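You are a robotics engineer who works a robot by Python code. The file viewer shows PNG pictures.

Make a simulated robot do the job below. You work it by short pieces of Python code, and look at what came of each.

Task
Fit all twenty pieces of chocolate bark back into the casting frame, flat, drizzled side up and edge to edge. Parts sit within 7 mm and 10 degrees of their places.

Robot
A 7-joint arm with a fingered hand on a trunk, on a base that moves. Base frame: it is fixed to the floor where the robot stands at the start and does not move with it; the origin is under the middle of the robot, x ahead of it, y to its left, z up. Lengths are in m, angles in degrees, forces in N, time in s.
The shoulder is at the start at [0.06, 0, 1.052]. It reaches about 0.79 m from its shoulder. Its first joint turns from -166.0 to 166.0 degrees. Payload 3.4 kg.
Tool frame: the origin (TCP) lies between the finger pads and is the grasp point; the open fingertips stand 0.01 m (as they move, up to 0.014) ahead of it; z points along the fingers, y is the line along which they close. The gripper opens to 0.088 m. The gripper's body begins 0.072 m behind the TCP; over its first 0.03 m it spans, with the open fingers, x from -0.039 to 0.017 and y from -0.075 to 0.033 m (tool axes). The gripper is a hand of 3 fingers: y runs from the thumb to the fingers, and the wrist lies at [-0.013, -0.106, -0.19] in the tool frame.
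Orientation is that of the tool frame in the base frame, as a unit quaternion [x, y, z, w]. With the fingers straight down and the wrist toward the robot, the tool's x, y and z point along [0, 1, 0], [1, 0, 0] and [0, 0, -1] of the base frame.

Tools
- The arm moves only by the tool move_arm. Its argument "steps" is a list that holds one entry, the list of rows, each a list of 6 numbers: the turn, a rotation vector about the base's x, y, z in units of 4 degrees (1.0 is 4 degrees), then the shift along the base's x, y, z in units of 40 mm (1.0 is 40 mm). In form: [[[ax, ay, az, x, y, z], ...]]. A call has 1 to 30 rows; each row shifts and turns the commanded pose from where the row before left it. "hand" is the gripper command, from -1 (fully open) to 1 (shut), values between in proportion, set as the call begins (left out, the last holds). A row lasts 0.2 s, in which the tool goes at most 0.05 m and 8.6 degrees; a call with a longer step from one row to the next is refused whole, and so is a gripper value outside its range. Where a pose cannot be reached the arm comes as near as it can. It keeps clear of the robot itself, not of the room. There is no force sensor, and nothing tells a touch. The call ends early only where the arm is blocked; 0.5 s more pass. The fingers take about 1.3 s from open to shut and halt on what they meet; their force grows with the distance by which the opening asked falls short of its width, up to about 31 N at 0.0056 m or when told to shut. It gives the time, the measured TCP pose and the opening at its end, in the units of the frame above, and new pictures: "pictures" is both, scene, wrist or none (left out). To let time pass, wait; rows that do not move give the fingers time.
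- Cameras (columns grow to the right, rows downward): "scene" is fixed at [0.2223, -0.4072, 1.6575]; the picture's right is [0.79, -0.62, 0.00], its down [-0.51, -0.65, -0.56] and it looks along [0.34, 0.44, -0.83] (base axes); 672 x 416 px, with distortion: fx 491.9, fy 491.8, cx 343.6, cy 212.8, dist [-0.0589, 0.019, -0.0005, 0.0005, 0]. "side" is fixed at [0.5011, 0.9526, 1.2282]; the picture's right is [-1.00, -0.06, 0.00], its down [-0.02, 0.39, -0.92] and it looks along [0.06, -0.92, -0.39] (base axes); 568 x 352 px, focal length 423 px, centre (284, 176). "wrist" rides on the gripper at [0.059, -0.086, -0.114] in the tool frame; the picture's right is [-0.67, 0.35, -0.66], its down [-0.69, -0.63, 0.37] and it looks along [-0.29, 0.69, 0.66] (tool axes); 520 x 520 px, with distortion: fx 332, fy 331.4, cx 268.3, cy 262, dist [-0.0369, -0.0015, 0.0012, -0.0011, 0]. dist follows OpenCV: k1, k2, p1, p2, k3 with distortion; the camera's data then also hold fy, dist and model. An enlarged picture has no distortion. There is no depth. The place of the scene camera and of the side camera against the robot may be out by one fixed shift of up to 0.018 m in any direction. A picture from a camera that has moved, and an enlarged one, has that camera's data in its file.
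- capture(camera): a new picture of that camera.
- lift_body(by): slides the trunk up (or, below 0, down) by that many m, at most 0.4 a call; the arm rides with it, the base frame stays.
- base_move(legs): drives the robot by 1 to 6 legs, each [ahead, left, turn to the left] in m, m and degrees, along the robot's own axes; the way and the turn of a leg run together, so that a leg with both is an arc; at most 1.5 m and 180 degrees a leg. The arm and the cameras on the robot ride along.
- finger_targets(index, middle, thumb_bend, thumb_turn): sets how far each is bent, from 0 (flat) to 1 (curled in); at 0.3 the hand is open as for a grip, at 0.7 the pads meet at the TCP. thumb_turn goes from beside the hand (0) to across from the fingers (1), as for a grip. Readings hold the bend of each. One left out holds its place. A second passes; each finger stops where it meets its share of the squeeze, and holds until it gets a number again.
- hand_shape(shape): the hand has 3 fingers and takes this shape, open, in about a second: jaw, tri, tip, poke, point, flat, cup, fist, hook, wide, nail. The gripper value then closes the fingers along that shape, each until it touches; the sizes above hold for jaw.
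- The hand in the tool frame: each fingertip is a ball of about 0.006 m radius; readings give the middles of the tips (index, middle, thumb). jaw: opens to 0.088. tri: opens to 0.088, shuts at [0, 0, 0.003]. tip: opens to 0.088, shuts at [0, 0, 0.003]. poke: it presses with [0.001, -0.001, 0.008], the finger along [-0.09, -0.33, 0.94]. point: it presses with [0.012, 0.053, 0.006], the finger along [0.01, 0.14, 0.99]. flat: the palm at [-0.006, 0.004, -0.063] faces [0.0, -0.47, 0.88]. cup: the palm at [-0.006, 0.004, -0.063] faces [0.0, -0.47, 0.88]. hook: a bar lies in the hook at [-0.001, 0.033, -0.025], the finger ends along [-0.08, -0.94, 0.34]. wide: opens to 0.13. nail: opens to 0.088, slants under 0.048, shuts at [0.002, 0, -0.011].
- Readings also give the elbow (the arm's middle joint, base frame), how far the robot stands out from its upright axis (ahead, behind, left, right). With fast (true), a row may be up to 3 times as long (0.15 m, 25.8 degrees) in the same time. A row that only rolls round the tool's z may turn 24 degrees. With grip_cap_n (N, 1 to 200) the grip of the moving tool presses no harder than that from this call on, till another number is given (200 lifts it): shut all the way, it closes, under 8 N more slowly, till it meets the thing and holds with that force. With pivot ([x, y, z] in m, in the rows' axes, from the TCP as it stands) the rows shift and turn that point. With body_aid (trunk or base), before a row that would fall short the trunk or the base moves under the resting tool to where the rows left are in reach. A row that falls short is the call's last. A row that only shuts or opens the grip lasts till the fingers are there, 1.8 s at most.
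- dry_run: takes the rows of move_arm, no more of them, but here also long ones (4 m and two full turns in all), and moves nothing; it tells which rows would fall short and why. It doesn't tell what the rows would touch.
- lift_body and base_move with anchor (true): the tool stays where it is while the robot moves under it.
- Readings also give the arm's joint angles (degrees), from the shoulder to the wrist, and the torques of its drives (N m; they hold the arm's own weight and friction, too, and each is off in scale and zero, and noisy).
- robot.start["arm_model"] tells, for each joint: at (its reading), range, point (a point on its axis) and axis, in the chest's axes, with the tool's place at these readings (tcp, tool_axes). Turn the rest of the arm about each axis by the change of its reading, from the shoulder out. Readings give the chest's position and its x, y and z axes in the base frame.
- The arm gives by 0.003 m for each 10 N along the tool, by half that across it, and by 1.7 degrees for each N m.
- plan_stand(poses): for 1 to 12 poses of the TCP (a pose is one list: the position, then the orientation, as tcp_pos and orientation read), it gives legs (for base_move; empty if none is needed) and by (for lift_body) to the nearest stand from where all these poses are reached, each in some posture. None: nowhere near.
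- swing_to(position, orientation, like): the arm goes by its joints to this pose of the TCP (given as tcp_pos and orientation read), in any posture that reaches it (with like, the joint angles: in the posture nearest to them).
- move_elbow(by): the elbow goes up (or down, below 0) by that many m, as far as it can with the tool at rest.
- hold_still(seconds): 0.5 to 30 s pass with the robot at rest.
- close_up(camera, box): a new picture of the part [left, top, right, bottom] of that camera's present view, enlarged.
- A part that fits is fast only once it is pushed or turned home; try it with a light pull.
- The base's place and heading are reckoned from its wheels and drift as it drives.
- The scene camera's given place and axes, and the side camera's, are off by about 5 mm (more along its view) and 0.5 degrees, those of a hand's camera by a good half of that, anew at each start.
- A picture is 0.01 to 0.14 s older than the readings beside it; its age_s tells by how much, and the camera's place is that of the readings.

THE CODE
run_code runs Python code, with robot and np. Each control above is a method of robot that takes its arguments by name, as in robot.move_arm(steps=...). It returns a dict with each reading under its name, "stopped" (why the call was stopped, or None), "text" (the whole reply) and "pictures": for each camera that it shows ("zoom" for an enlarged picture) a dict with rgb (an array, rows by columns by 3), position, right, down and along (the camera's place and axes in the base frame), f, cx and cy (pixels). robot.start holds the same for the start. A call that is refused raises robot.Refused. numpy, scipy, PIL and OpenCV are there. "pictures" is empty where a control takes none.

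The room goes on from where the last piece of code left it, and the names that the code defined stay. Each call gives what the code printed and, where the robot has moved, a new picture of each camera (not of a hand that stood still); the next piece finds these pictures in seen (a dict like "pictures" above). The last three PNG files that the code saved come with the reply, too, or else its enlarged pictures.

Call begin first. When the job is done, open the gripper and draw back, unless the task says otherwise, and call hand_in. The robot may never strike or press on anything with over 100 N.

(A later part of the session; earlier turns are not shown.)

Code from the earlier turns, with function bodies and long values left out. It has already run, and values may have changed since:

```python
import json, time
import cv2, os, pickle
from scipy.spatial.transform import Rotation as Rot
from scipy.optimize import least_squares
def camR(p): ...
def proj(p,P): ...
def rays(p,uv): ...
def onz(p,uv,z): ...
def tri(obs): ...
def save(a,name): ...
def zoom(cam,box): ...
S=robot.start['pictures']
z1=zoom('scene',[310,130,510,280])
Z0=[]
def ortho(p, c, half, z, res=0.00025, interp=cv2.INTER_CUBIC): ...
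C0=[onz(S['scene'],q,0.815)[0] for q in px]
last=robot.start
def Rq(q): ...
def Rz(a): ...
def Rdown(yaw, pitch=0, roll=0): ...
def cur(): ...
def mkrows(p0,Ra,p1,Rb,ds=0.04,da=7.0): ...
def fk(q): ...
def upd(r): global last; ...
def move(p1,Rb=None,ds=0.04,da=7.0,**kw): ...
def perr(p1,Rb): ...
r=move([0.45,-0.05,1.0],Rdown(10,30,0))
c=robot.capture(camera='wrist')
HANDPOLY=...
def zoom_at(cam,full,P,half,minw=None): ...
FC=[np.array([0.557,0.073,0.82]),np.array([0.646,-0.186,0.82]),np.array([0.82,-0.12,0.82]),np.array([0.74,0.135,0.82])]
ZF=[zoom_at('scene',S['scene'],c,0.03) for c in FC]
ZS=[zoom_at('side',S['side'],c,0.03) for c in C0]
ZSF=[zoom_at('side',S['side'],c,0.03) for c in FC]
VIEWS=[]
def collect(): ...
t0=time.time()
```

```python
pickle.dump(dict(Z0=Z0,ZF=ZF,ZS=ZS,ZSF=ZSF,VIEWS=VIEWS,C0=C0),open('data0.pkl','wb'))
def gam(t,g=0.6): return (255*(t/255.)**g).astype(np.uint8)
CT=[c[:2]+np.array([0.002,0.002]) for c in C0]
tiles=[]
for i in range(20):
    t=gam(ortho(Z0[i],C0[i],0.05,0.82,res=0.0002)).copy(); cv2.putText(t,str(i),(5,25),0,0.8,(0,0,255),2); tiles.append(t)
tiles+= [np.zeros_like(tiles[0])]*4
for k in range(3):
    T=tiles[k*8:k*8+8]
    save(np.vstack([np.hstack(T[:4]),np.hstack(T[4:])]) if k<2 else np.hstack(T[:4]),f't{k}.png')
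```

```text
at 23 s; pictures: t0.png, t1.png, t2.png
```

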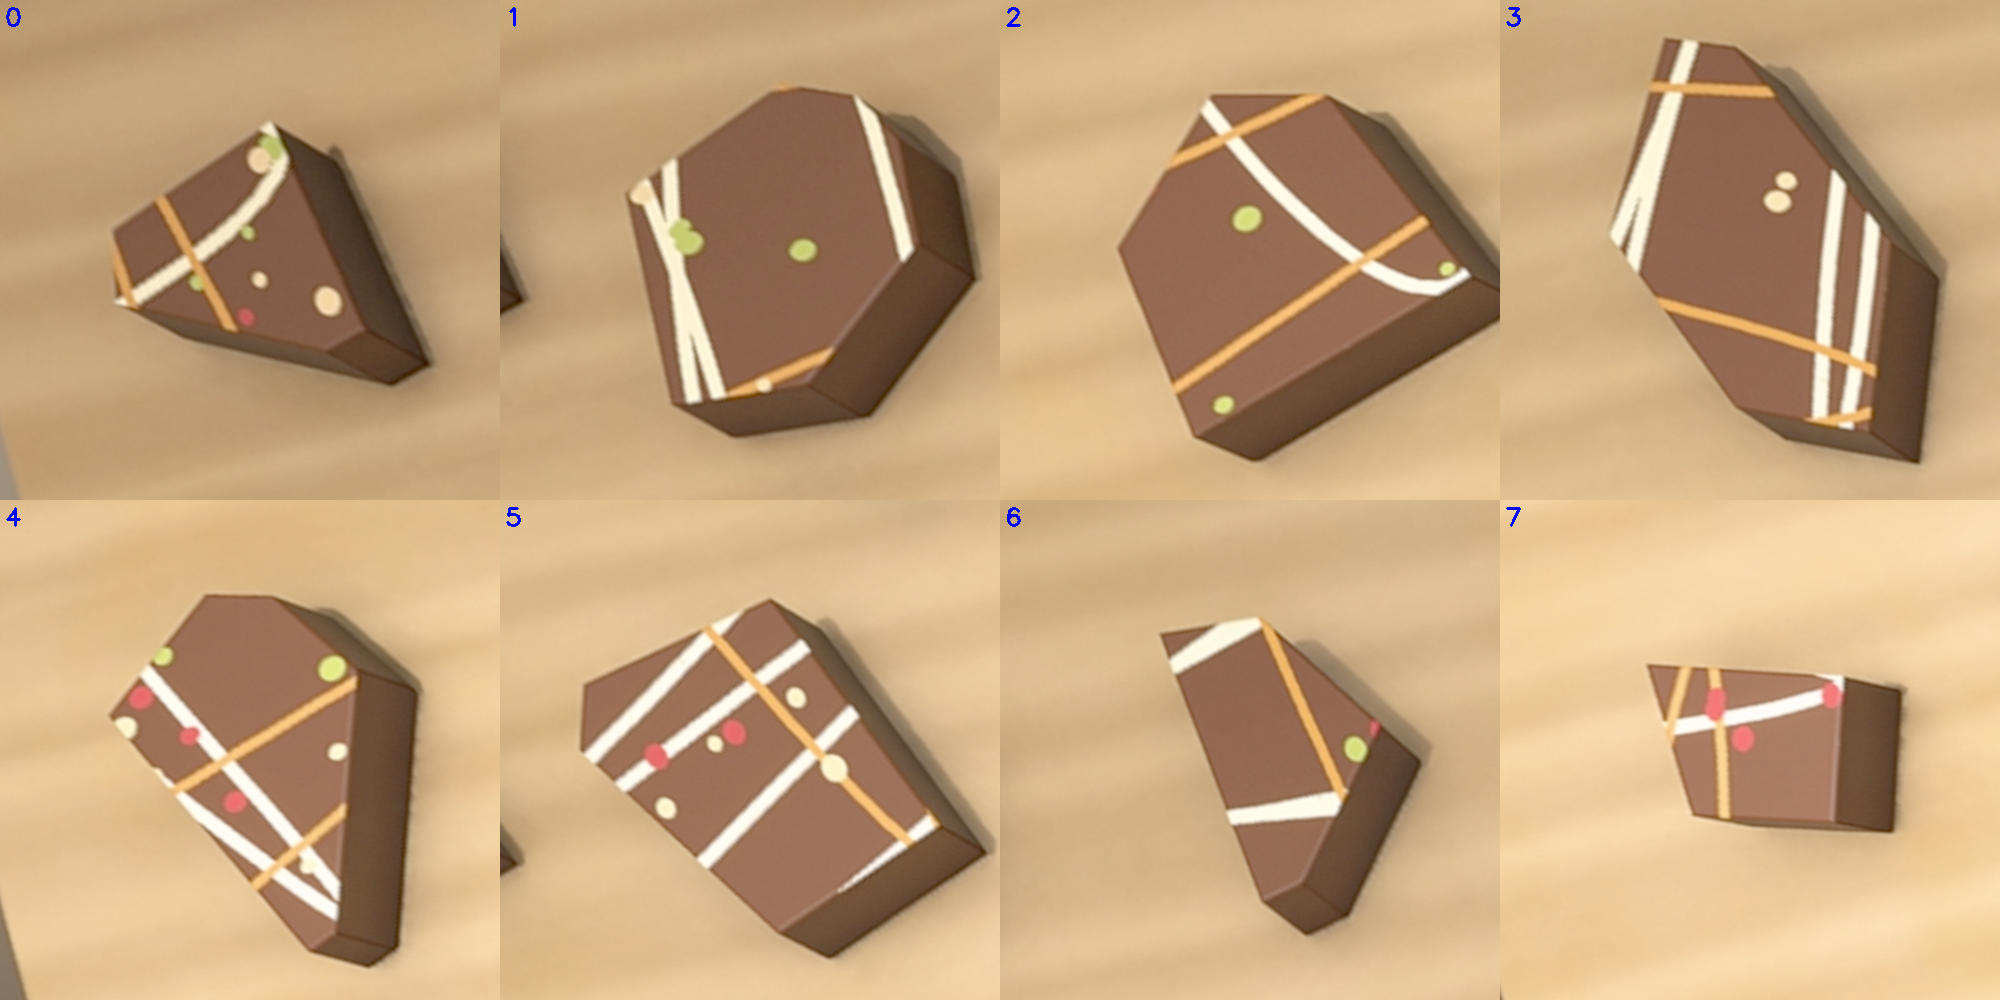

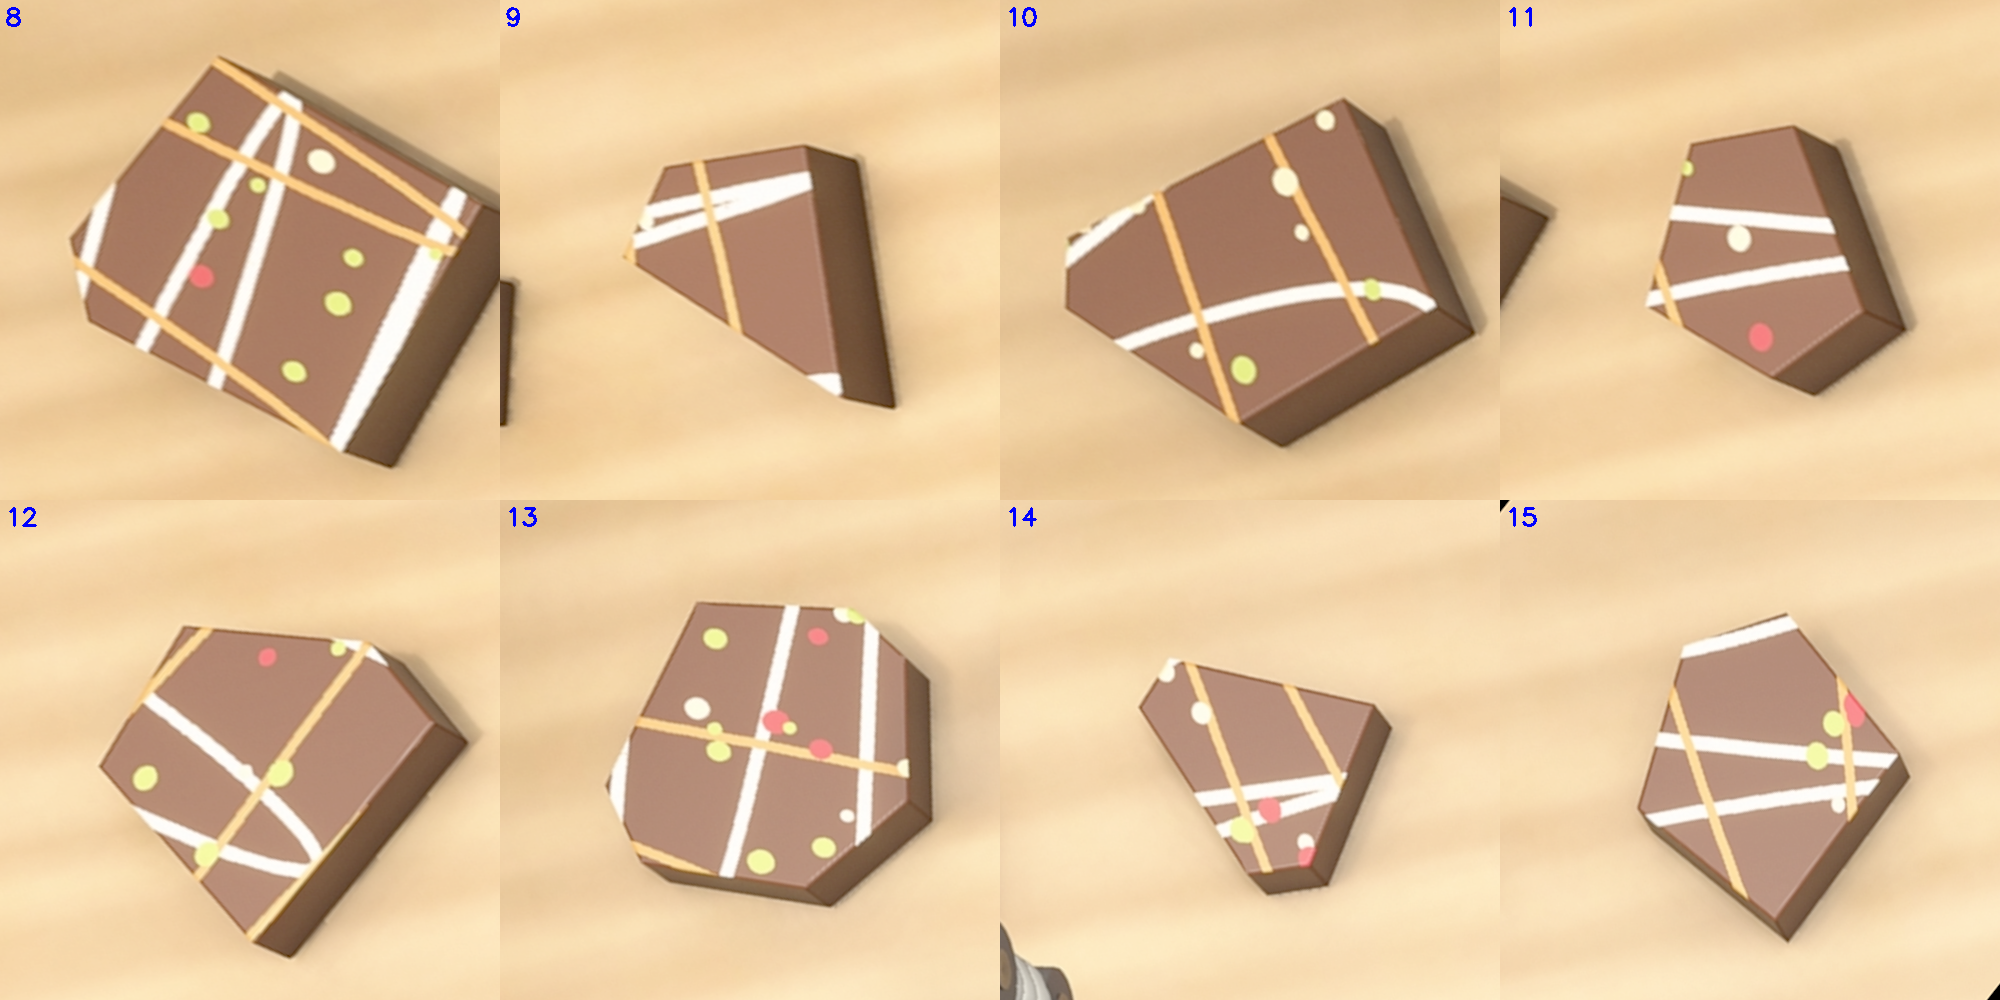

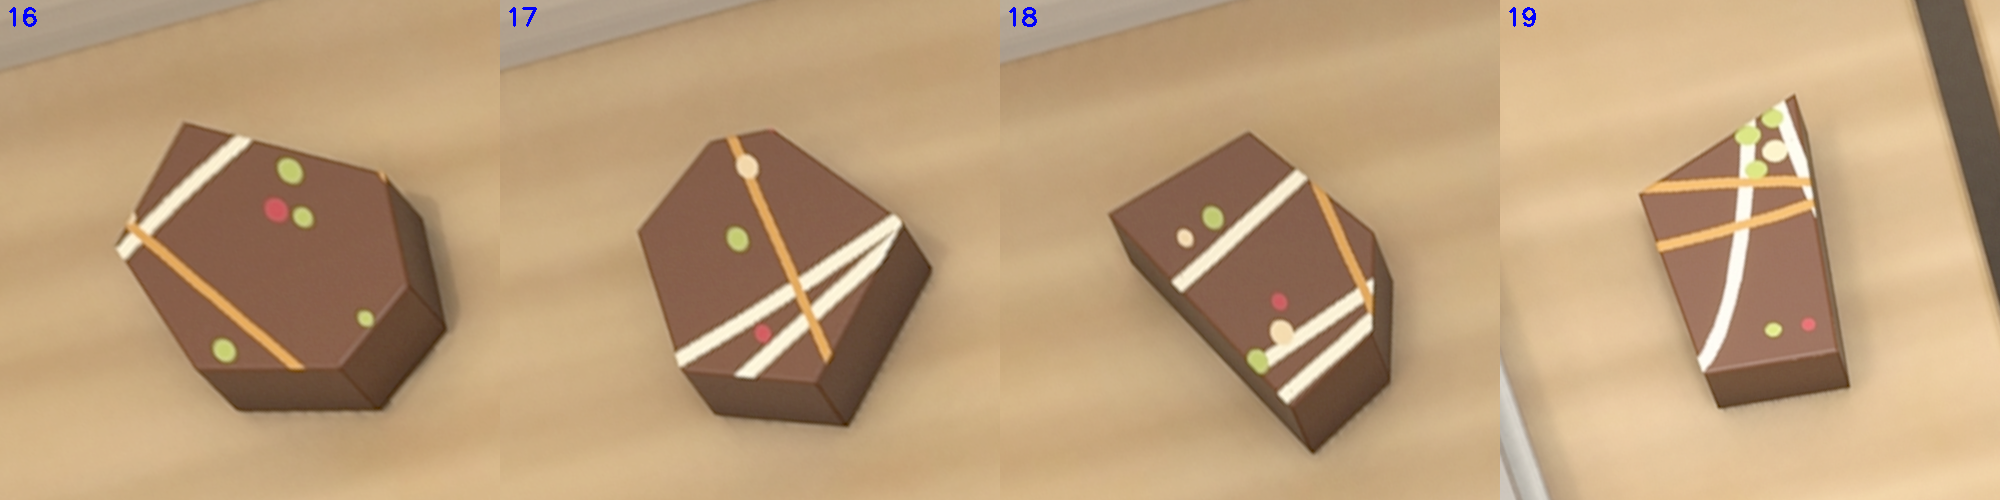

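```python
VP={0:[(112,231),(270,122),(364,329),(326,350),(116,303)],
1:[(126,192),(281,85),(356,96),(400,145),(414,252),(306,383),(172,403)],
2:[(212,95),(328,95),(472,277),(195,436),(119,247)],
3:[(165,38),(237,47),(388,243),(370,430),(236,406),(109,238)],
4:[(207,95),(274,97),(358,174),(337,433),(310,450),(109,216)],
5:[(84,185),(270,99),(438,325),(279,431),(80,252)],
6:[(160,133),(263,118),(378,227),(305,378),(263,399)],
7:[(147,164),(344,176),(335,320),(193,315)],
8:[(217,56),(483,204),(340,451),(88,321),(70,239)],
9:[(165,167),(305,145),(342,398),(123,257)],
10:[(67,235),(343,98),(436,306),(240,423),(65,308)],
11:[(192,143),(294,126),(363,310),(272,377),(146,305)],
12:[(184,126),(370,142),(434,219),(251,441),(100,266)],
13:[(197,102),(354,109),(405,158),(408,298),(305,387),(145,365),(105,286)],
14:[(170,158),(374,205),(311,366),(249,372),(139,207)],
15:[(183,147),(287,113),(398,257),(275,418),(138,308)],
16:[(184,123),(385,173),(408,285),(341,367),(197,368),(116,249)],
17:[(212,141),(272,129),(402,221),(317,382),(183,370),(138,232)],
18:[(248,132),(373,232),(372,328),(289,406),(109,214)],
19:[(295,95),(336,351),(205,372),(139,193)]}
def t2w(c,half,res,q):
    q=np.array(q,float); return np.stack([c[0]+half-(q[:,1]+0.5)*res,c[1]+half-(q[:,0]+0.5)*res],1)
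def feat(im): 
    return im[...,1].astype(np.float32)
def pmask(shape,poly,er):
    m=np.zeros(shape,np.uint8); cv2.fillPoly(m,[np.round(np.array(poly)*16).astype(np.int32)],1,cv2.LINE_8,4)
    if er>0: m=(cv2.distanceTransform(m,cv2.DIST_L2,5)>er).astype(np.uint8)
    return m
def match(i,z):
    T=feat(ortho(Z0[i],C0[i],0.05,0.82,res=0.0002)); m=pmask(T.shape,VP[i],4)
    I=feat(ortho(z,C0[i],0.07,0.82,res=0.0002))
    Ts=cv2.resize(cv2.GaussianBlur(T,(0,0),3),None,fx=.25,fy=.25,interpolation=cv2.INTER_AREA); Is=cv2.resize(cv2.GaussianBlur(I,(0,0),3),None,fx=.25,fy=.25,interpolation=cv2.INTER_AREA)
    ms=cv2.resize(pmask(T.shape,VP[i],6).astype(np.float32),None,fx=.25,fy=.25,interpolation=cv2.INTER_AREA); ms=(ms>0.9).astype(np.float32)
    res=cv2.matchTemplate(Is,Ts,cv2.TM_CCOEFF_NORMED,mask=ms); res[~np.isfinite(res)]=-1; res[res>1.001]=-1
    _,mx,_,loc=cv2.minMaxLoc(res)
    Wi=np.array([[1,0,-loc[0]*4],[0,1,-loc[1]*4]],np.float32)
    try:
        for g in (9,5):
            cc,Wi=cv2.findTransformECC(I,T,Wi,cv2.MOTION_AFFINE,(3,60,1e-6),m,g)
    except cv2.error as e: return None
    W=cv2.invertAffineTransform(Wi)
    P=np.array(VP[i],float); cen=P.mean(0); P=np.vstack([cen+(P-cen)*0.6])
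    Q=P@W[:,:2].T+W[:,2]
    w0=t2w(C0[i],0.05,0.0002,P); w1=t2w(C0[i],0.07,0.0002,Q)
    return dict(cc=cc,mx=mx,uv0=proj(Z0[i],np.c_[w0,np.full(len(P),0.82)]),uv1=proj(z,np.c_[w1,np.full(len(P),0.82)]),d=(w1-w0).mean(0),A=W[:,:2])
OBS=[]
t0=time.time()
for k,V in list(enumerate(VIEWS))+[(-1,{'z':dict(enumerate(ZS))})]:
    s=''
    for i,z in V['z'].items():
        if i>=100: continue
        m=match(i,z)
        if m is None: s+=f' {i}:fail'; continue
        s+=f" {i}:{m['cc']:.2f}{(m['d']*1000).round(1)}"
        m.update(k=k,i=i,z=z); OBS.append(m)
    print(k,s)
print(time.time()-t0)
```

```text
0  12:0.97[11.4 -3.2] 13:0.99[11.6 -2.2] 17:0.99[10.7 -2.5] 18:0.99[11.8 -2. ]
1  13:0.99[10.5 -2.9] 14:0.94[10.5 -2.3] 15:0.99[10.4 -2. ]
2  10:0.99[ 7.8 -6.2] 13:0.99[ 8.8 -3.3] 16:0.99[ 5.9 -5.7] 17:0.99[ 6.4 -4.2]
3  3:0.99[10.5 -6.6] 5:0.99[10.8 -6.7] 8:0.99[11.2 -6.9] 11:0.96[11.3 -6. ] 12:0.94[11.6 -5.4]
4  0:0.99[ 8.9 -8. ] 1:0.99[ 9.4 -6.9] 2:0.99[ 9.8 -6.8] 4:0.99[10.3 -7.4] 7:0.98[11.1 -7.1] 9:0.97[10.9 -6.1] 11:0.97[10.7 -5.2]
5  0:0.99[  5.1 -13.3] 1:0.99[  5.2 -11.6] 2:0.99[  6.4 -11.5] 4:0.99[  7.6 -12. ] 5:0.99[ 6.5 -9.9] 8:0.98[ 7.6 -9.8] 17:0.99[ 5.4 -7.3]
6  4:0.99[ 10.  -11.9] 7:0.99[ 11.4 -11.4] 8:0.88[ 9.9 -9.8] 9:0.99[ 10.9 -10. ] 11:0.78[10.  -9.4]
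7  1:0.99[  5.4 -10.8] 3:0.99[ 5.7 -8.9] 5:0.99[ 6.7 -8.7] 6:1.00[ 6.  -7.7] 10:0.99[ 6.8 -7.2] 12:0.92[ 7.6 -5.7]
8  17:0.99[ 6.1 -0.3] 18:0.99[6.2 1.2]
9  18:0.99[ 7.1 -1.8]
10  18:0.99[ 6.  -2.4] 19:1.00[ 6.9 -1.4]
11  3:1.00[  6.1 -10.9] 6:1.00[ 6.3 -9.2] 10:1.00[ 7.5 -9. ] 12:1.00[ 8.7 -7.3] 13:0.99[ 8.2 -5.4] 14:0.97[ 8.  -4.4] 16:1.00[ 5.5 -8.7]
-1  0:0.98[ 2.6 -5.5] 1:0.99[ 2.6 -4.1] 2:0.99[ 3.4 -3.9] 3:0.99[ 2.5 -2.7] 4:0.99[ 4.3 -4.3] 5:0.99[ 3.4 -2.6] 6:0.99[ 2.4 -1.4] 7:0.99[ 5.4 -3.8] 8:0.99[ 4.2 -2.5] 9:0.99[ 4.8 -2.7] 10:0.99[ 3.3 -1.2] 11:0.99[ 4.  -1.2] 12:0.99[4.  0.1] 13:0.97[3.5 1.7] 14:0.98[3.2 2.5] 15:0.98[3.  3.3] 16:0.99[ 1.7 -1. ] 17:0.99[1.4 0.4] 18:0.99[1.1 2. ] 19:0.96[2.  3.4]
82.9333086013794
at 23 s; pictures: none, as the robot has not moved
```

```python
def corr(p,d):
    # d[:3] rotvec (rad) in camera frame, d[3:] shift (m) in camera frame
    q=dict(p); R=camR(p)
    q['position']=np.array(p['position'])+R.T@d[3:6]
    Rn=Rot.from_rotvec(d[:3]).as_matrix().T@R
    q['right'],q['down'],q['along']=Rn
    return q
good=[o for o in OBS if o['cc']>0.95]
nv=len(VIEWS)
def res_ba(x,sv=1.0,ret=False):
    ds,dd,dh,zt=x[0:6],x[6:12],x[12:18],x[18]; dv=x[19:].reshape(nv,6)
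    out=[]
    for o in good:
        P=onz(corr(Z0[o['i']],ds),o['uv0'],zt)
        c=corr(o['z'],dd) if o['k']<0 else corr(corr(o['z'],dh),dv[o['k']])
        e=proj(c,P)-o['uv1']; dist=np.linalg.norm(P.mean(0)-c['position'])
        out.append((e/c['f']*dist/0.0002).ravel()/np.sqrt(len(P))*1.5)
    if ret: return out
    pri=[ds[:3]/0.01,ds[3:]/0.015,dd[:3]/0.01,dd[3:]/0.015,dh[:3]/0.006,dh[3:]/0.003,(dv[:,:3]/0.0012/sv).ravel(),(dv[:,3:]/0.0004/sv).ravel()]
    return np.concatenate(out+pri)
x0=np.zeros(19+6*nv); x0[18]=0.82
t0=time.time()
sol=least_squares(res_ba,x0,x_scale=0.001,loss='soft_l1',max_nfev=15)
x=sol.x
np.set_printoptions(suppress=True,linewidth=160)
print(time.time()-t0,sol.cost)
for n,a in (('scene',x[:6]),('side',x[6:12]),('hand',x[12:18])): print(n,np.degrees(a[:3]).round(3),(a[3:]*1000).round(2))
print('zt',x[18])
dv=x[19:].reshape(nv,6); print(np.c_[np.degrees(dv[:,:3]),dv[:,3:]*1000].round(2))
rr=res_ba(x,ret=True); print(np.array([np.sqrt((r**2).sum())*0.2/1.5 for r in rr]).round(2))
cov=np.linalg.inv(sol.jac.T@sol.jac); sd=np.sqrt(np.diag(cov)); print((sd[:19]*1000).round(2))
```

```text
6.9056010246276855 367.15354955051725
scene [-0.044  0.311 -0.098] [ 4.49 -1.92  3.96]
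side [ 0.042 -0.139  0.01 ] [-3.2  -0.24 -1.14]
hand [0.029 0.003 0.026] [ 0.17 -0.15  0.12]
zt 0.8186783089322911
[[-0.07 -0.03  0.01 -0.99  2.63  0.58]
 [-0.02  0.   -0.01  0.15  1.26  0.11]
 [-0.01  0.02  0.01  0.92  0.44 -0.56]
 [ 0.01 -0.04 -0.02 -2.32 -0.16 -0.28]
 [ 0.01 -0.02 -0.01 -1.44  0.02 -0.41]
 [ 0.08 -0.02 -0.   -0.15 -3.35  0.39]
 [ 0.03  0.01  0.01  0.59 -1.62 -0.14]
 [ 0.04 -0.    0.01  0.11 -1.65 -0.6 ]
 [-0.04  0.04  0.01  1.41  1.16  0.96]
 [-0.02  0.01  0.    0.57  0.59  0.57]
 [-0.02  0.02  0.    1.01  0.64  0.32]
 [ 0.03  0.01  0.    0.25 -0.18 -0.79]]
[0.34 0.34 0.87 0.22 0.9  0.72 0.38 0.1  0.51 0.29 0.37 0.26 0.32 0.14 0.43 0.27 0.07 0.23 0.34 0.31 0.35 0.27 0.2  0.34 0.68 0.22 0.4  0.76 0.46 0.39 0.34
 0.24 0.33 0.39 0.61 0.23 1.8  1.58 1.49 1.29 1.34 0.15 0.25 0.06 0.37 0.3  0.23 0.37 0.65 0.47 0.23 0.3  0.38 0.05 0.19 0.44 0.18 0.38 0.04 0.12 0.15 0.18
 0.21 0.31 0.32 0.2  0.17 0.26]
[0.57 0.91 1.21 1.01 0.86 2.39 0.27 1.37 0.63 1.67 1.22 1.95 1.17 0.76 1.28 1.07 0.59 1.25 1.16]
at 23 s; pictures: none, as the robot has not moved
```

```python
def gn(f,x,it=6,h=1e-6):
    x=x.copy()
    for _ in range(it):
        r=f(x); J=np.stack([(f(x+np.eye(len(x))[j]*h)-r)/h for j in range(len(x))],1)
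        dx=np.linalg.lstsq(J,-r,rcond=None)[0]; x+=dx
        if np.abs(dx).max()<1e-6: break
    return x,J
x,J=gn(res_ba,x0,4)
def rep(x,J):
    print('cost',(res_ba(x)**2).sum()/2)
    for n,a in (('scene',x[:6]),('side',x[6:12]),('hand',x[12:18])): print(n,np.degrees(a[:3]).round(3),(a[3:]*1000).round(2))
    print('zt',x[18])
    dv=x[19:].reshape(nv,6); print(np.c_[np.degrees(dv[:,:3]),dv[:,3:]*1000].round(2))
    rr=res_ba(x,ret=True); print(np.array([np.sqrt((r**2).sum())*0.2/1.5 for r in rr]).round(2))
    cov=np.linalg.inv(J.T@J); sd=np.sqrt(np.diag(cov)); print((sd[:19]*1000).round(2))
rep(x,J)
```

```text
cost 44.94499375512765
scene [-0.191  0.235 -0.099] [ 5.86 -3.25 14.3 ]
side [ 0.049 -0.154 -0.019] [-3.81  4.14  7.09]
hand [ 0.107 -0.091  0.011] [-1.96  0.17  5.95]
zt 0.8145534456315284
[[-0.1  -0.02  0.03 -0.13  0.72  0.15]
 [ 0.02 -0.01 -0.    0.02 -0.14 -0.19]
 [ 0.05  0.03  0.08  0.68 -0.32 -0.2 ]
 [ 0.   -0.07  0.01 -0.62 -0.27  0.17]
 [-0.03  0.03  0.03  0.19  0.48  0.4 ]
 [ 0.01  0.01 -0.01 -0.08 -0.83 -0.08]
 [-0.02  0.02 -0.02  0.17  0.39 -0.37]
 [ 0.1  -0.02 -0.01 -0.24 -0.3   0.13]
 [-0.09  0.1  -0.01  0.36  0.43  0.41]
 [-0.01 -0.06 -0.04 -0.34  0.08 -0.06]
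 [ 0.04 -0.02 -0.03 -0.1  -0.24 -0.01]
 [ 0.04 -0.   -0.02  0.04 -0.   -0.24]]
[0.05 0.07 0.07 0.04 0.04 0.04 0.11 0.08 0.02 0.04 0.06 0.11 0.08 0.2  0.08 0.09 0.11 0.1  0.25 0.16 0.17 0.11 0.05 0.05 0.15 0.05 0.09 0.08 0.11 0.28 0.12
 0.09 0.08 0.12 0.21 0.07 0.12 0.04 0.04 0.04 0.06 0.09 0.13 0.04 0.02 0.03 0.05 0.02 0.05 0.04 0.07 0.06 0.15 0.1  0.06 0.38 0.05 0.1  0.02 0.03 0.03 0.02
 0.03 0.03 0.03 0.07 0.03 0.08]
[0.4  0.58 0.76 0.58 0.57 0.94 0.21 0.87 0.43 0.95 0.58 1.04 0.78 0.58 0.84 0.46 0.32 0.48 0.58]
at 23 s; pictures: none, as the robot has not moved
```

```python
XB=x.copy(); DS,DD,DH,ZT=XB[:6],XB[6:12],XB[12:18],XB[18]; DV=XB[19:].reshape(nv,6)
def ccw(P):
    P=np.array(P); a=np.sum(P[:,0]*np.roll(P[:,1],-1)-P[:,1]*np.roll(P[:,0],-1))
    return P if a>0 else P[::-1].copy()
def area(P): return 0.5*np.sum(P[:,0]*np.roll(P[:,1],-1)-P[:,1]*np.roll(P[:,0],-1))
def centroid(P):
    Q=np.roll(P,-1,0); c=P[:,0]*Q[:,1]-Q[:,0]*P[:,1]; return ((P+Q)*c[:,None]).sum(0)/(3*c.sum())
PW={}
for i in range(20):
    w=t2w(C0[i],0.05,0.0002,VP[i]); uv=proj(Z0[i],np.c_[w,np.full(len(w),0.82)])
    PW[i]=ccw(onz(corr(Z0[i],DS),uv,ZT)[:,:2])
PV={i:[corr(Z0[i],DS)] for i in range(20)}
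for o in good:
    if o['cc']>0.975: PV[o['i']].append(corr(o['z'],DD) if o['k']<0 else corr(corr(o['z'],DH),DV[o['k']]))
def samp(p,P):
    sh=P.shape[:-1]; uv=proj(p,P.reshape(-1,3)).astype(np.float32).reshape(sh[0],-1,2)
    return cv2.remap(p['rgb'],uv[...,0]-0.5,uv[...,1]-0.5,cv2.INTER_LINEAR).astype(np.float32).reshape(*sh,3)
def edge_off(p,a,b,z,rng=0.0012,sil=True):
    L=np.linalg.norm(b-a); t=(b-a)/L; n=np.array([t[1],-t[0]])
    s=np.arange(0.0012,L-0.0012,0.0004); o=np.arange(-rng,rng+1e-9,0.00005)
    P=a+s[:,None,None]*t+o[None,:,None]*n; P=np.concatenate([P,np.full(P.shape[:2]+(1,),z)],2)
    I=samp(p,P)[...,0]
    g=cv2.GaussianBlur(I,(0,0),sigmaX=2.5,sigmaY=1.0); g=np.gradient(g,axis=1)
    if not sil: g=-g
    j=g.argmax(1); st=g.max(1)
    return s,o[j],st
def refine(i):
    P=PW[i]; lines=[]; info=[]
    for e in range(len(P)):
        a,b=P[e],P[(e+1)%len(P)]; L=np.linalg.norm(b-a); t=(b-a)/L; n=np.array([t[1],-t[0]])
        SS,OO,WW=[],[],[]
        for p in PV[i]:
            v=p['position']-np.r_[(a+b)/2,ZT]; v/=np.linalg.norm(v); dn=v[:2]@n
            if v[2]<0.45: continue
            if dn>-0.03: continue
            s,o,st=edge_off(p,a,b,ZT); k=st>0.6*np.percentile(st,80)
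            SS+=list(s[k]);OO+=list(o[k])
        if len(SS)<6:
            p=PV[i][0]; s,o,st=edge_off(p,a,b,ZT,rng=0.0007,sil=False); SS,OO=list(s),list(o); tag='n'
        else: tag='s'
        SS,OO=np.array(SS),np.array(OO)
        f=least_squares(lambda c:np.r_[(c[0]+c[1]*(SS/L-0.5)-OO)/0.0001,c[1]/0.0002],[np.median(OO),0],loss='cauchy',x_scale=1e-4).x
        lines.append((a+n*(f[0]-f[1]/2),b+n*(f[0]+f[1]/2))); info.append(f'{tag}{f[0]*1000:+.2f}')
    Q=[]
    for e in range(len(P)):
        (a,b),(c,d)=lines[e-1],lines[e]
        s=np.linalg.solve(np.c_[b-a,c-d],c-a); Q.append(a+s[0]*(b-a))
    return np.array(Q),info
PR={}
for i in range(20):
    PR[i],info=refine(i)
    print(i,' '.join(info),'| L',(np.linalg.norm(np.roll(PR[i],-1,0)-PR[i],axis=1)*1000).round(1),'A',round(area(PR[i])*1e6))
print(sum(area(PR[i]) for i in range(20))*1e6)
zf=corr(z1,DS)
save(ortho(zf,[0.70,-0.03],(0.17,0.19),ZT-0.003,res=0.0003),'m.png')
save(np.vstack([np.hstack([ZF[0]['rgb'],ZF[1]['rgb']]),np.hstack([ZF[2]['rgb'],ZF[3]['rgb']])]),'m2.png')
save(np.vstack([np.hstack([ZSF[0]['rgb'],ZSF[1]['rgb']]),np.hstack([ZSF[2]['rgb'],ZSF[3]['rgb']])]),'m3.png')
```

```text
0 n-0.24 s-0.20 s-0.00 s+0.13 s-0.08 | L [42.6  8.6 44.8 37.2 14.4] A 1296
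1 n+0.27 s-0.42 s+0.30 s+0.31 s+0.16 s+0.06 s+0.32 | L [26.8 35.7 21.1 12.  14.9 37.5 42.8] A 2531
2 s+0.62 s-0.44 s-0.24 s+0.23 s+0.33 | L [40.3 63.2 45.4 22.7 35.9] A 2775
3 s-0.06 n+0.17 s-0.01 s+0.20 s+0.15 s+0.24 | L [41.8 27.2 38.1 49.3 14.2 40.5] A 2773
4 s+0.32 s-0.09 s-0.54 s+0.18 s+0.26 s+0.33 | L [61.2  6.3 52.5 22.2 13.  30.8] A 2043
5 s+0.19 s-0.63 s+0.14 s+0.34 s+0.30 | L [53.5 38.4 54.6 40.7 13. ] A 2560
6 s+0.42 s-0.18 s+0.23 s+0.24 s+0.43 | L [ 9.  35.  31.7 20.3 57.1] A 1329
7 s+0.40 s-0.28 s+0.05 s+0.27 | L [27.9 29.2 38.9 31.5] A 982
8 s+0.07 s+0.11 s-0.24 s+0.15 s+0.13 | L [17.1 55.9 56.5 59.5 46.7] A 3640
9 s+0.16 s-0.15 s+0.25 s+0.18 | L [51.4 51.  28.  19.8] A 1219
10 s+0.17 s-0.33 s-0.05 s-0.11 s-0.01 | L [41.1 45.5 45.1 61.  14.1] A 2731
11 s+0.31 s-0.04 s-0.06 s+0.25 s+0.21 | L [28.3 22.8 39.4 20.6 33.5] A 1395
12 s+0.20 n+0.38 n-0.39 s+0.09 s+0.29 | L [46.5 56.5 20.4 36.9 32.7] A 2422
13 s+0.30 s-0.00 s+0.15 s-0.03 s+0.08 s+0.18 s+0.18 | L [17.4 32.8 26.7 28.5 14.2 31.  40.8] A 2641
14 s+0.45 n-0.22 n-0.40 s+0.10 s+0.22 | L [39.3 12.8 34.2 41.5 11.5] A 1192
15 n+0.00 s-0.16 s+0.34 s+0.33 s+0.13 | L [35.4 41.2 35.7 21.2 33.7] A 1870
16 s+0.24 n+0.12 n-0.13 n-0.34 s+0.16 s+0.49 | L [29.  28.5 21.  23.2 40.8 28.2] A 2065
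17 s+0.37 n+0.00 n-0.17 s+0.11 s+0.22 s+0.49 | L [29.  26.8 36.5 31.8 12.7 22.9] A 1789
18 n-0.28 n-0.26 s-0.41 s+0.16 s+0.28 | L [51.9 20.5 20.3 32.3 32.1] A 1554
19 n-0.27 n+0.10 s+0.14 s+0.23 | L [38.2 26.5 52.  36.3] A 1367
40173.240367510014
at 23 s; pictures: m.png, m2.png, m3.png
```

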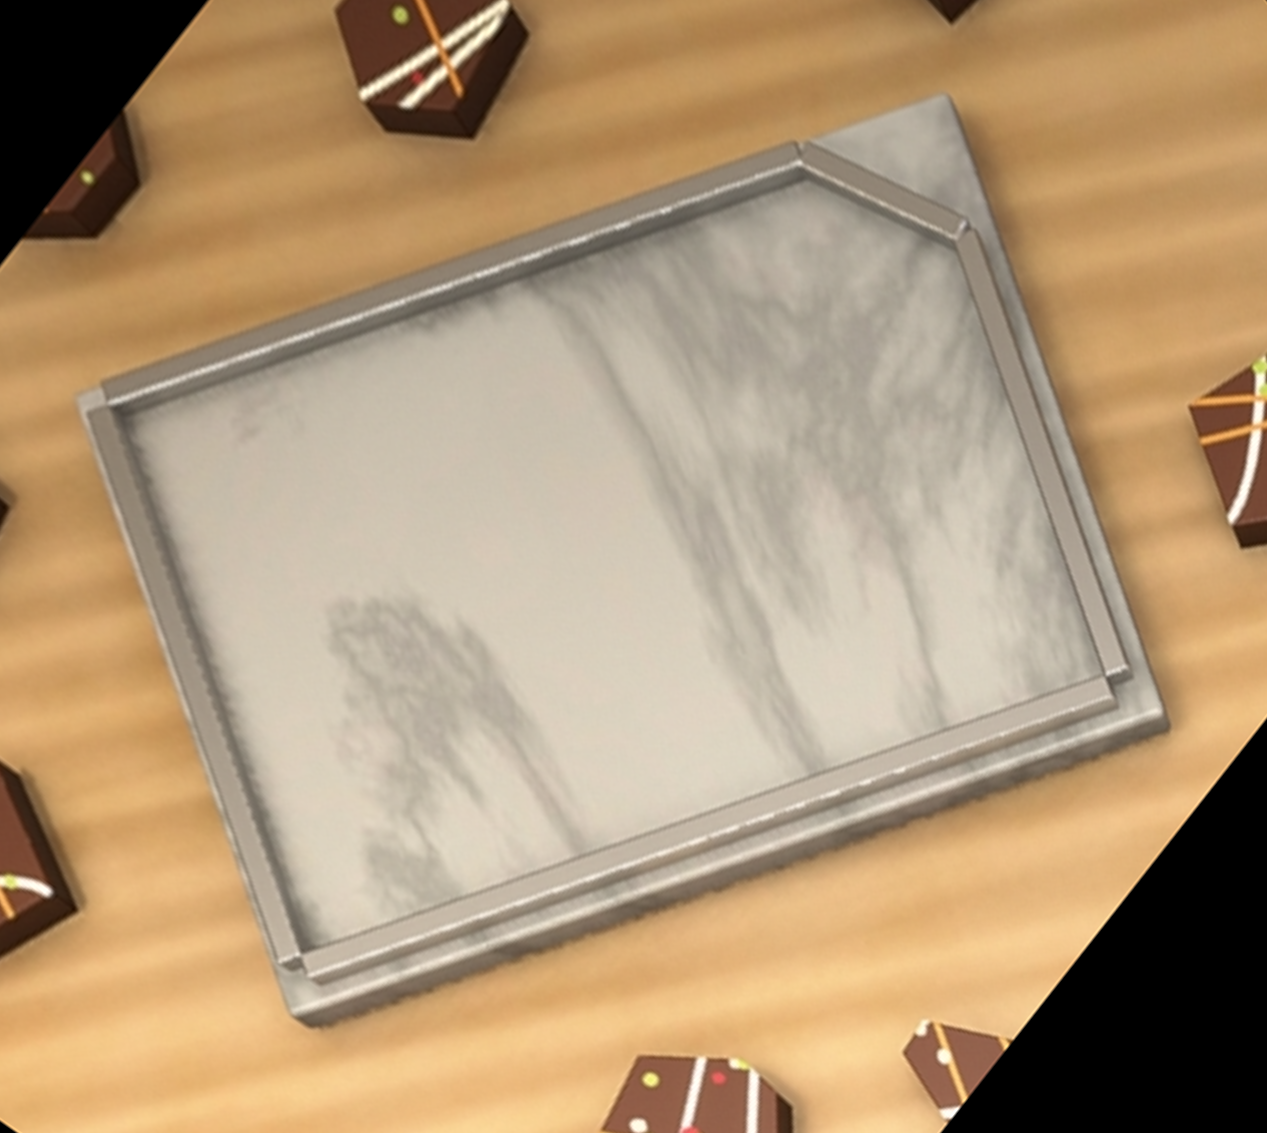

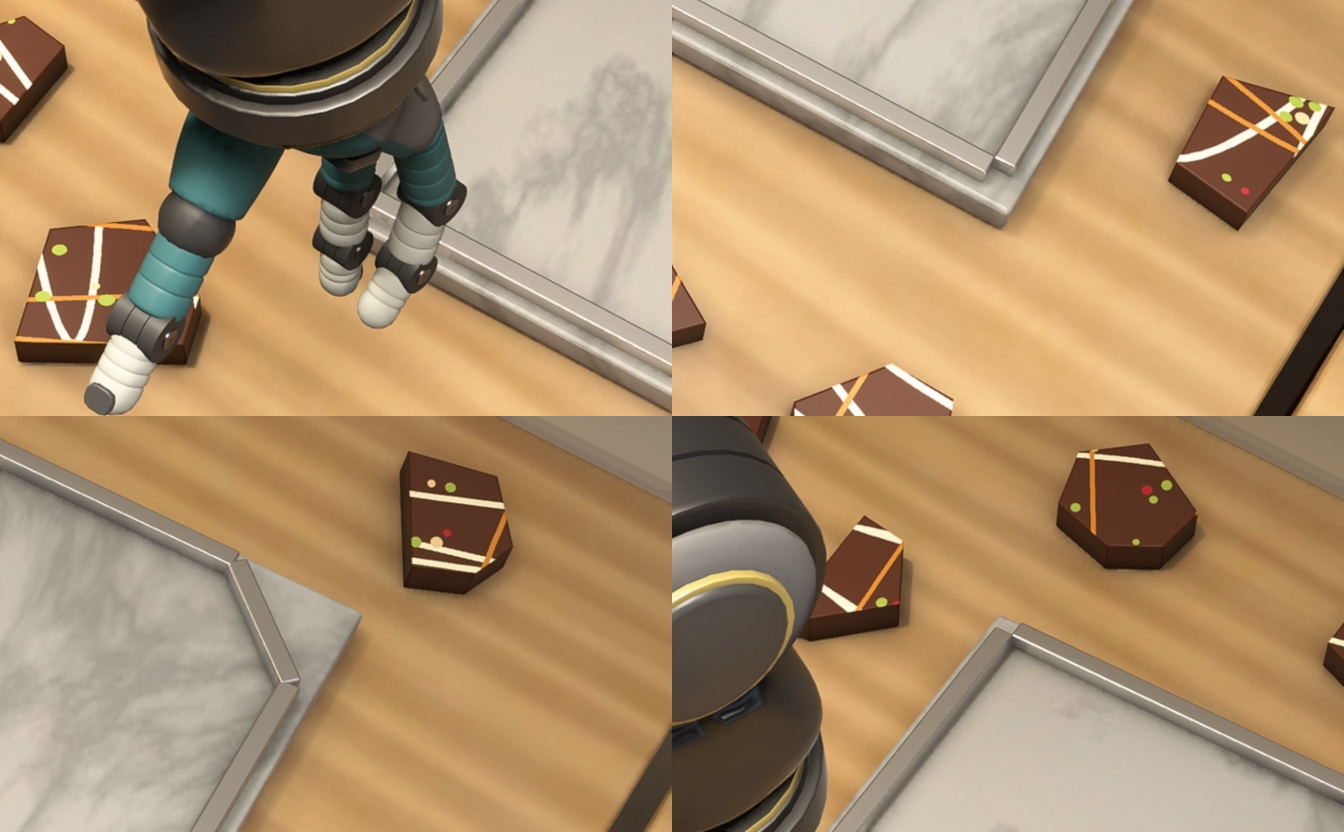

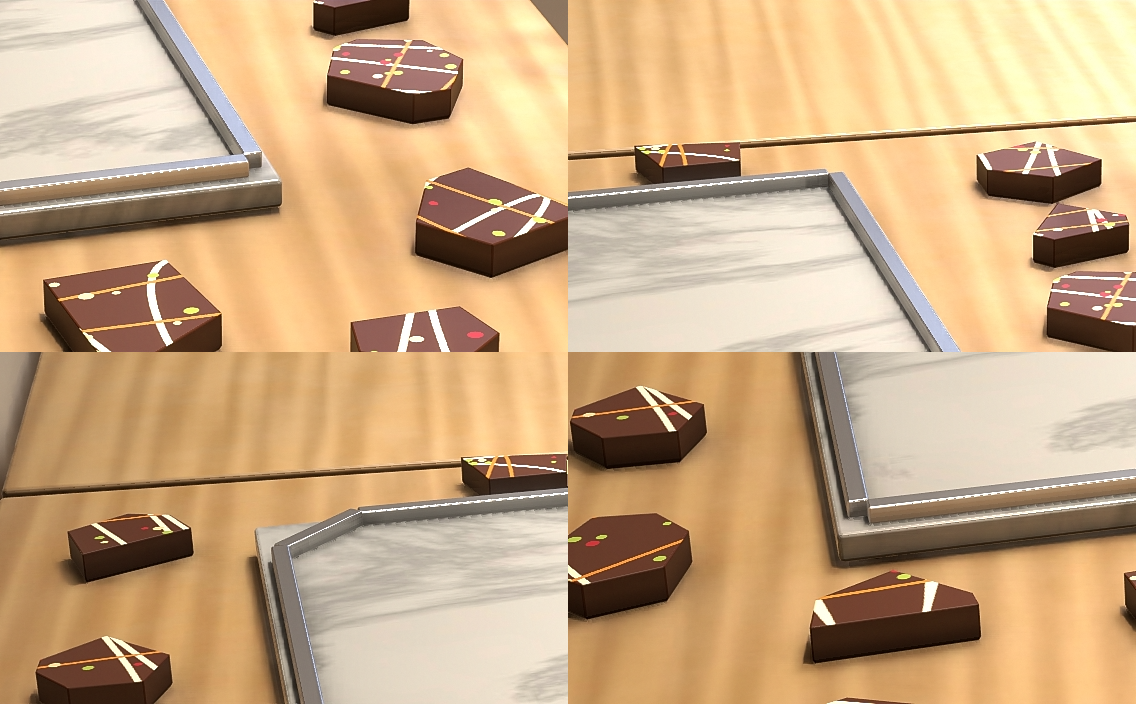

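```python
def wc(k,i): return corr(corr(VIEWS[k]['z'][i],DH),DV[k])
ims=[]
for k,i in [(0,100),(2,100),(11,100),(9,101),(10,101),(1,102),(2,103),(11,103)]:
    ims.append(VIEWS[k]['z'][i]['rgb'])
save(np.vstack([np.hstack(ims[:4]),np.hstack(ims[4:])]),'m.png')
# thickness from side and scene pictures
for i in (2,3,10,8):
    pass
p=corr(ZSF[0],DD)
for top,bot in [((493,246),(492,277)),((416,219),(417,247)),((414,92),(413,124)),((329,77),(328,106))]:
    P=onz(p,top,ZT)[0]; zz=np.linspace(ZT-0.025,ZT,251); uv=proj(p,np.c_[np.tile(P[:2],(251,1)),zz]); j=np.linalg.norm(uv-bot,axis=1).argmin(); print(ZT-zz[j])
```

```text
0.012499999999999956
0.011500000000000066
0.014399999999999968
0.01319999999999999
at 23 s; pictures: none, as the robot has not moved
```

View /workdir/runs/start0/m.png

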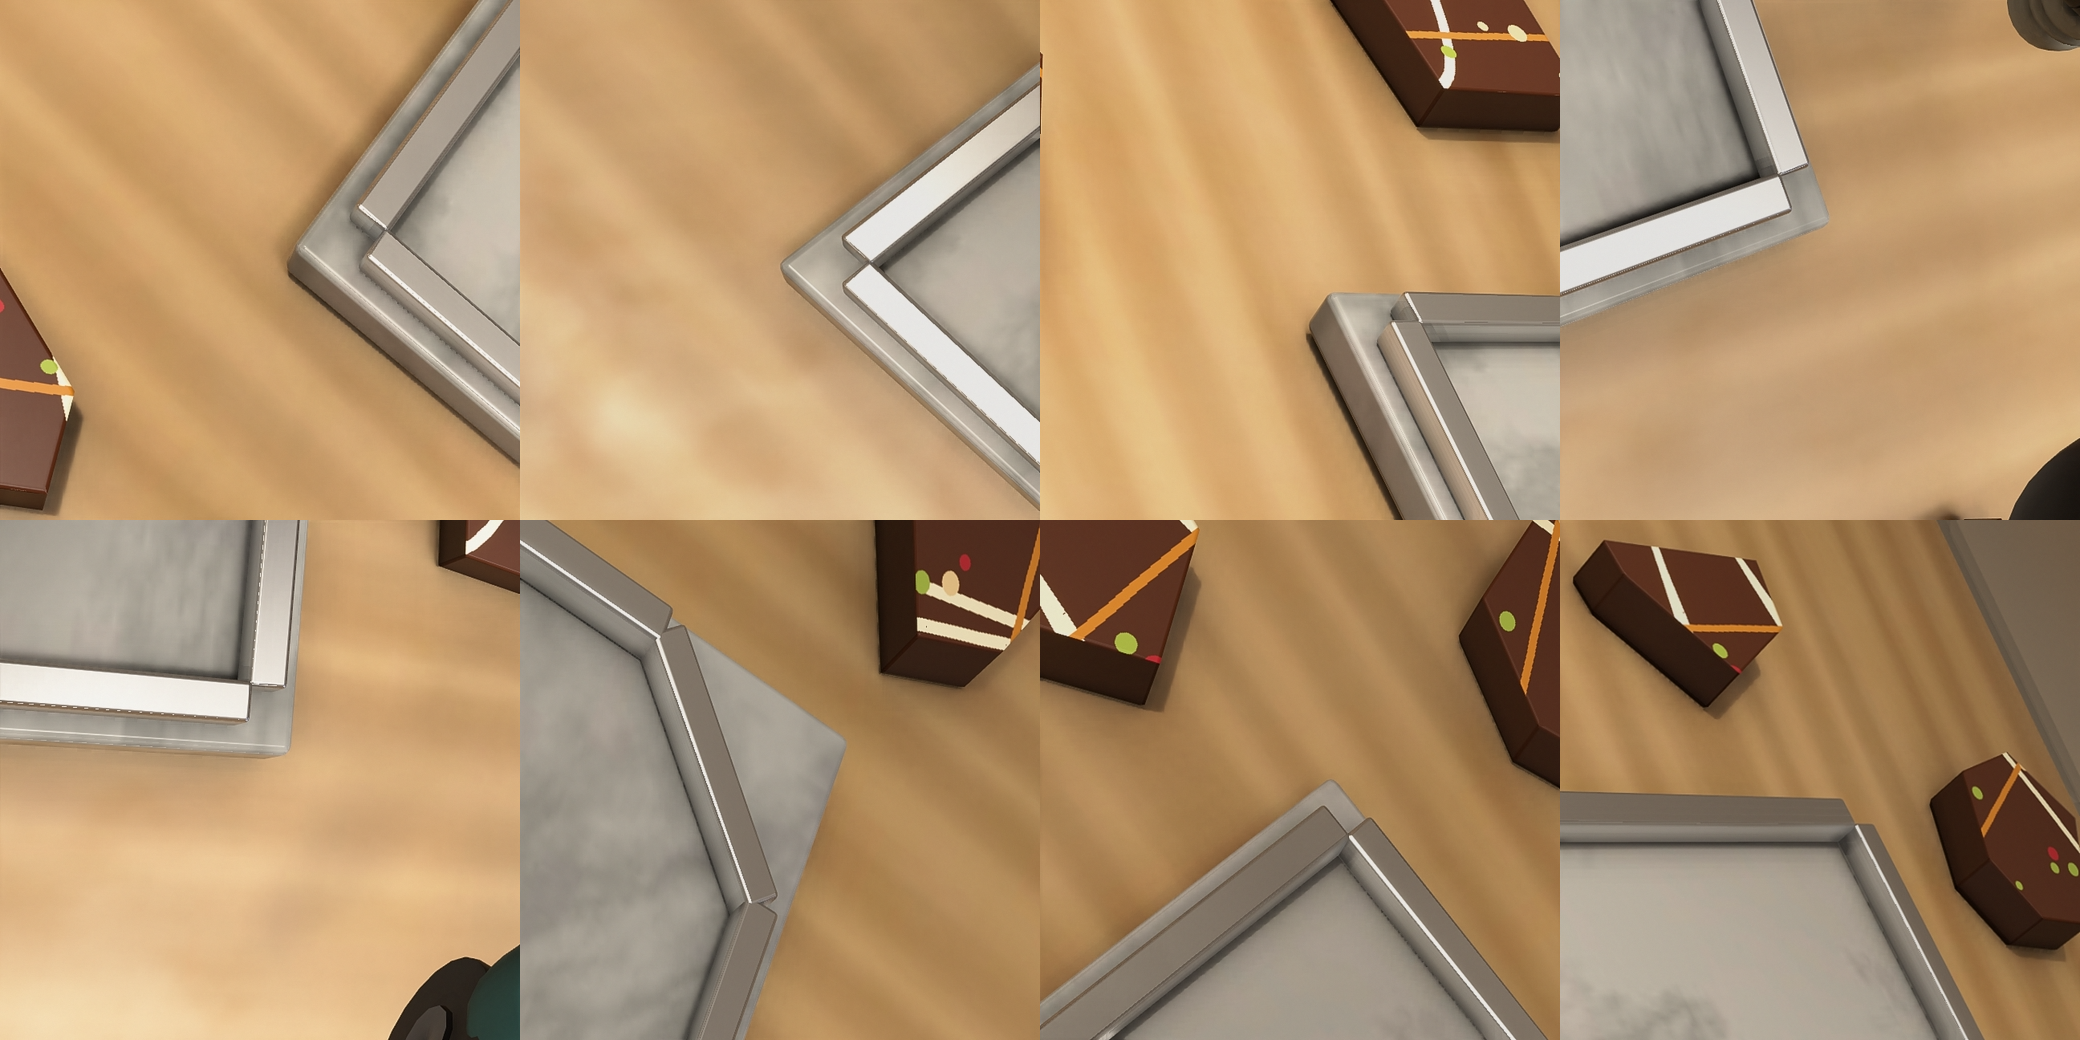

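```python
sc=lambda p:corr(p,DS); sd_=lambda p:corr(p,DD)
obsF=[[(wc(0,100),(386,230)),(wc(2,100),(350,262)),(wc(11,100),(382,322)),(sd_(ZSF[0]),(247,155))],
[(wc(9,101),(219,176)),(wc(10,101),(250,163)),(sc(ZF[1]),(322,155)),(sd_(ZSF[1]),(261,174))],
[(wc(1,102),(229,383)),(sc(ZF[2]),(281,267)),(sd_(ZSF[2]),(358,160))],
[(wc(1,102),(140,117)),(sc(ZF[2]),(230,146)),(sd_(ZSF[2]),(289,193))],
[(wc(2,103),(307,314)),(wc(11,103),(294,306)),(sc(ZF[3]),(341,220)),(sd_(ZSF[3]),(299,149))]]
FR=[]
for o in obsF:
    X,e=tri([(p,np.array(q)+0.5) for p,q in o]); FR.append(X); print(X.round(4),(np.array(e)*1000).round(2))
FR=np.array(FR)
d=np.roll(FR,-1,0)-FR; print(np.linalg.norm(d,axis=1)*1000,np.degrees(np.arctan2(d[:,1],d[:,0])),area(FR[:,:2])*1e6)
def drop(p,P,bot):
    zz=np.linspace(P[2]-0.025,P[2],251); uv=proj(p,np.c_[np.tile(P[:2],(251,1)),zz]); e=np.linalg.norm(uv-np.array(bot)-0.5,axis=1); j=e.argmin(); return zz[j],e[j]
print(drop(wc(1,102),FR[3],(120,139)),drop(wc(1,102),FR[2],(208,390)),drop(wc(11,103),FR[4],(280,325)),drop(wc(10,101),FR[1],(238,157)))
for p,top,bot in [(wc(11,100),(401,92),(378,127)),(wc(1,102),(397,119),(360,152)),(wc(2,103),(120,143),(106,184)),(wc(11,103),(180,152),(147,187))]:
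    P=onz(p,np.array(top)+0.5,ZT)[0]; print('piece bottom',drop(p,P,bot))
import itertools
_n=itertools.count()
def show(a,tag='v'):
    time.sleep(0.05); save(a,f'{tag}{next(_n):04d}.png')
```

```text
[0.5791 0.0643 0.8213] [0.26 0.27 0.75 1.27]
[ 0.6623 -0.1742  0.8213] [0.32 0.14 0.46 0.54]
[ 0.7928 -0.1299  0.8203] [0.35 0.6  0.95]
[ 0.8138 -0.084   0.822 ] [0.11 0.63 0.6 ]
[0.7429 0.1212 0.8206] [0.45 0.07 0.49 0.18]
[252.59048428 137.78718164  50.59905644 217.12539716 173.37774816] [ -70.78276131   18.73331956   65.367778    109.06787066 -160.83752126] 43179.58656530671
(np.float64(0.8144006748227711), np.float64(2.3754827051467187)) (np.float64(0.813750767714698), np.float64(8.467147099216813)) (np.float64(0.8145027081643035), np.float64(4.667197895235412)) (np.float64(0.816926833991661), np.float64(9.263239716317507))
piece bottom (np.float64(0.8029534456315284), np.float64(0.6094101607585289))
piece bottom (np.float64(0.8023534456315284), np.float64(3.0283090495671234))
piece bottom (np.float64(0.8023534456315284), np.float64(1.0361677073723734))
piece bottom (np.float64(0.8015534456315284), np.float64(0.37124604911376735))
at 23 s; pictures: none, as the robot has not moved
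```

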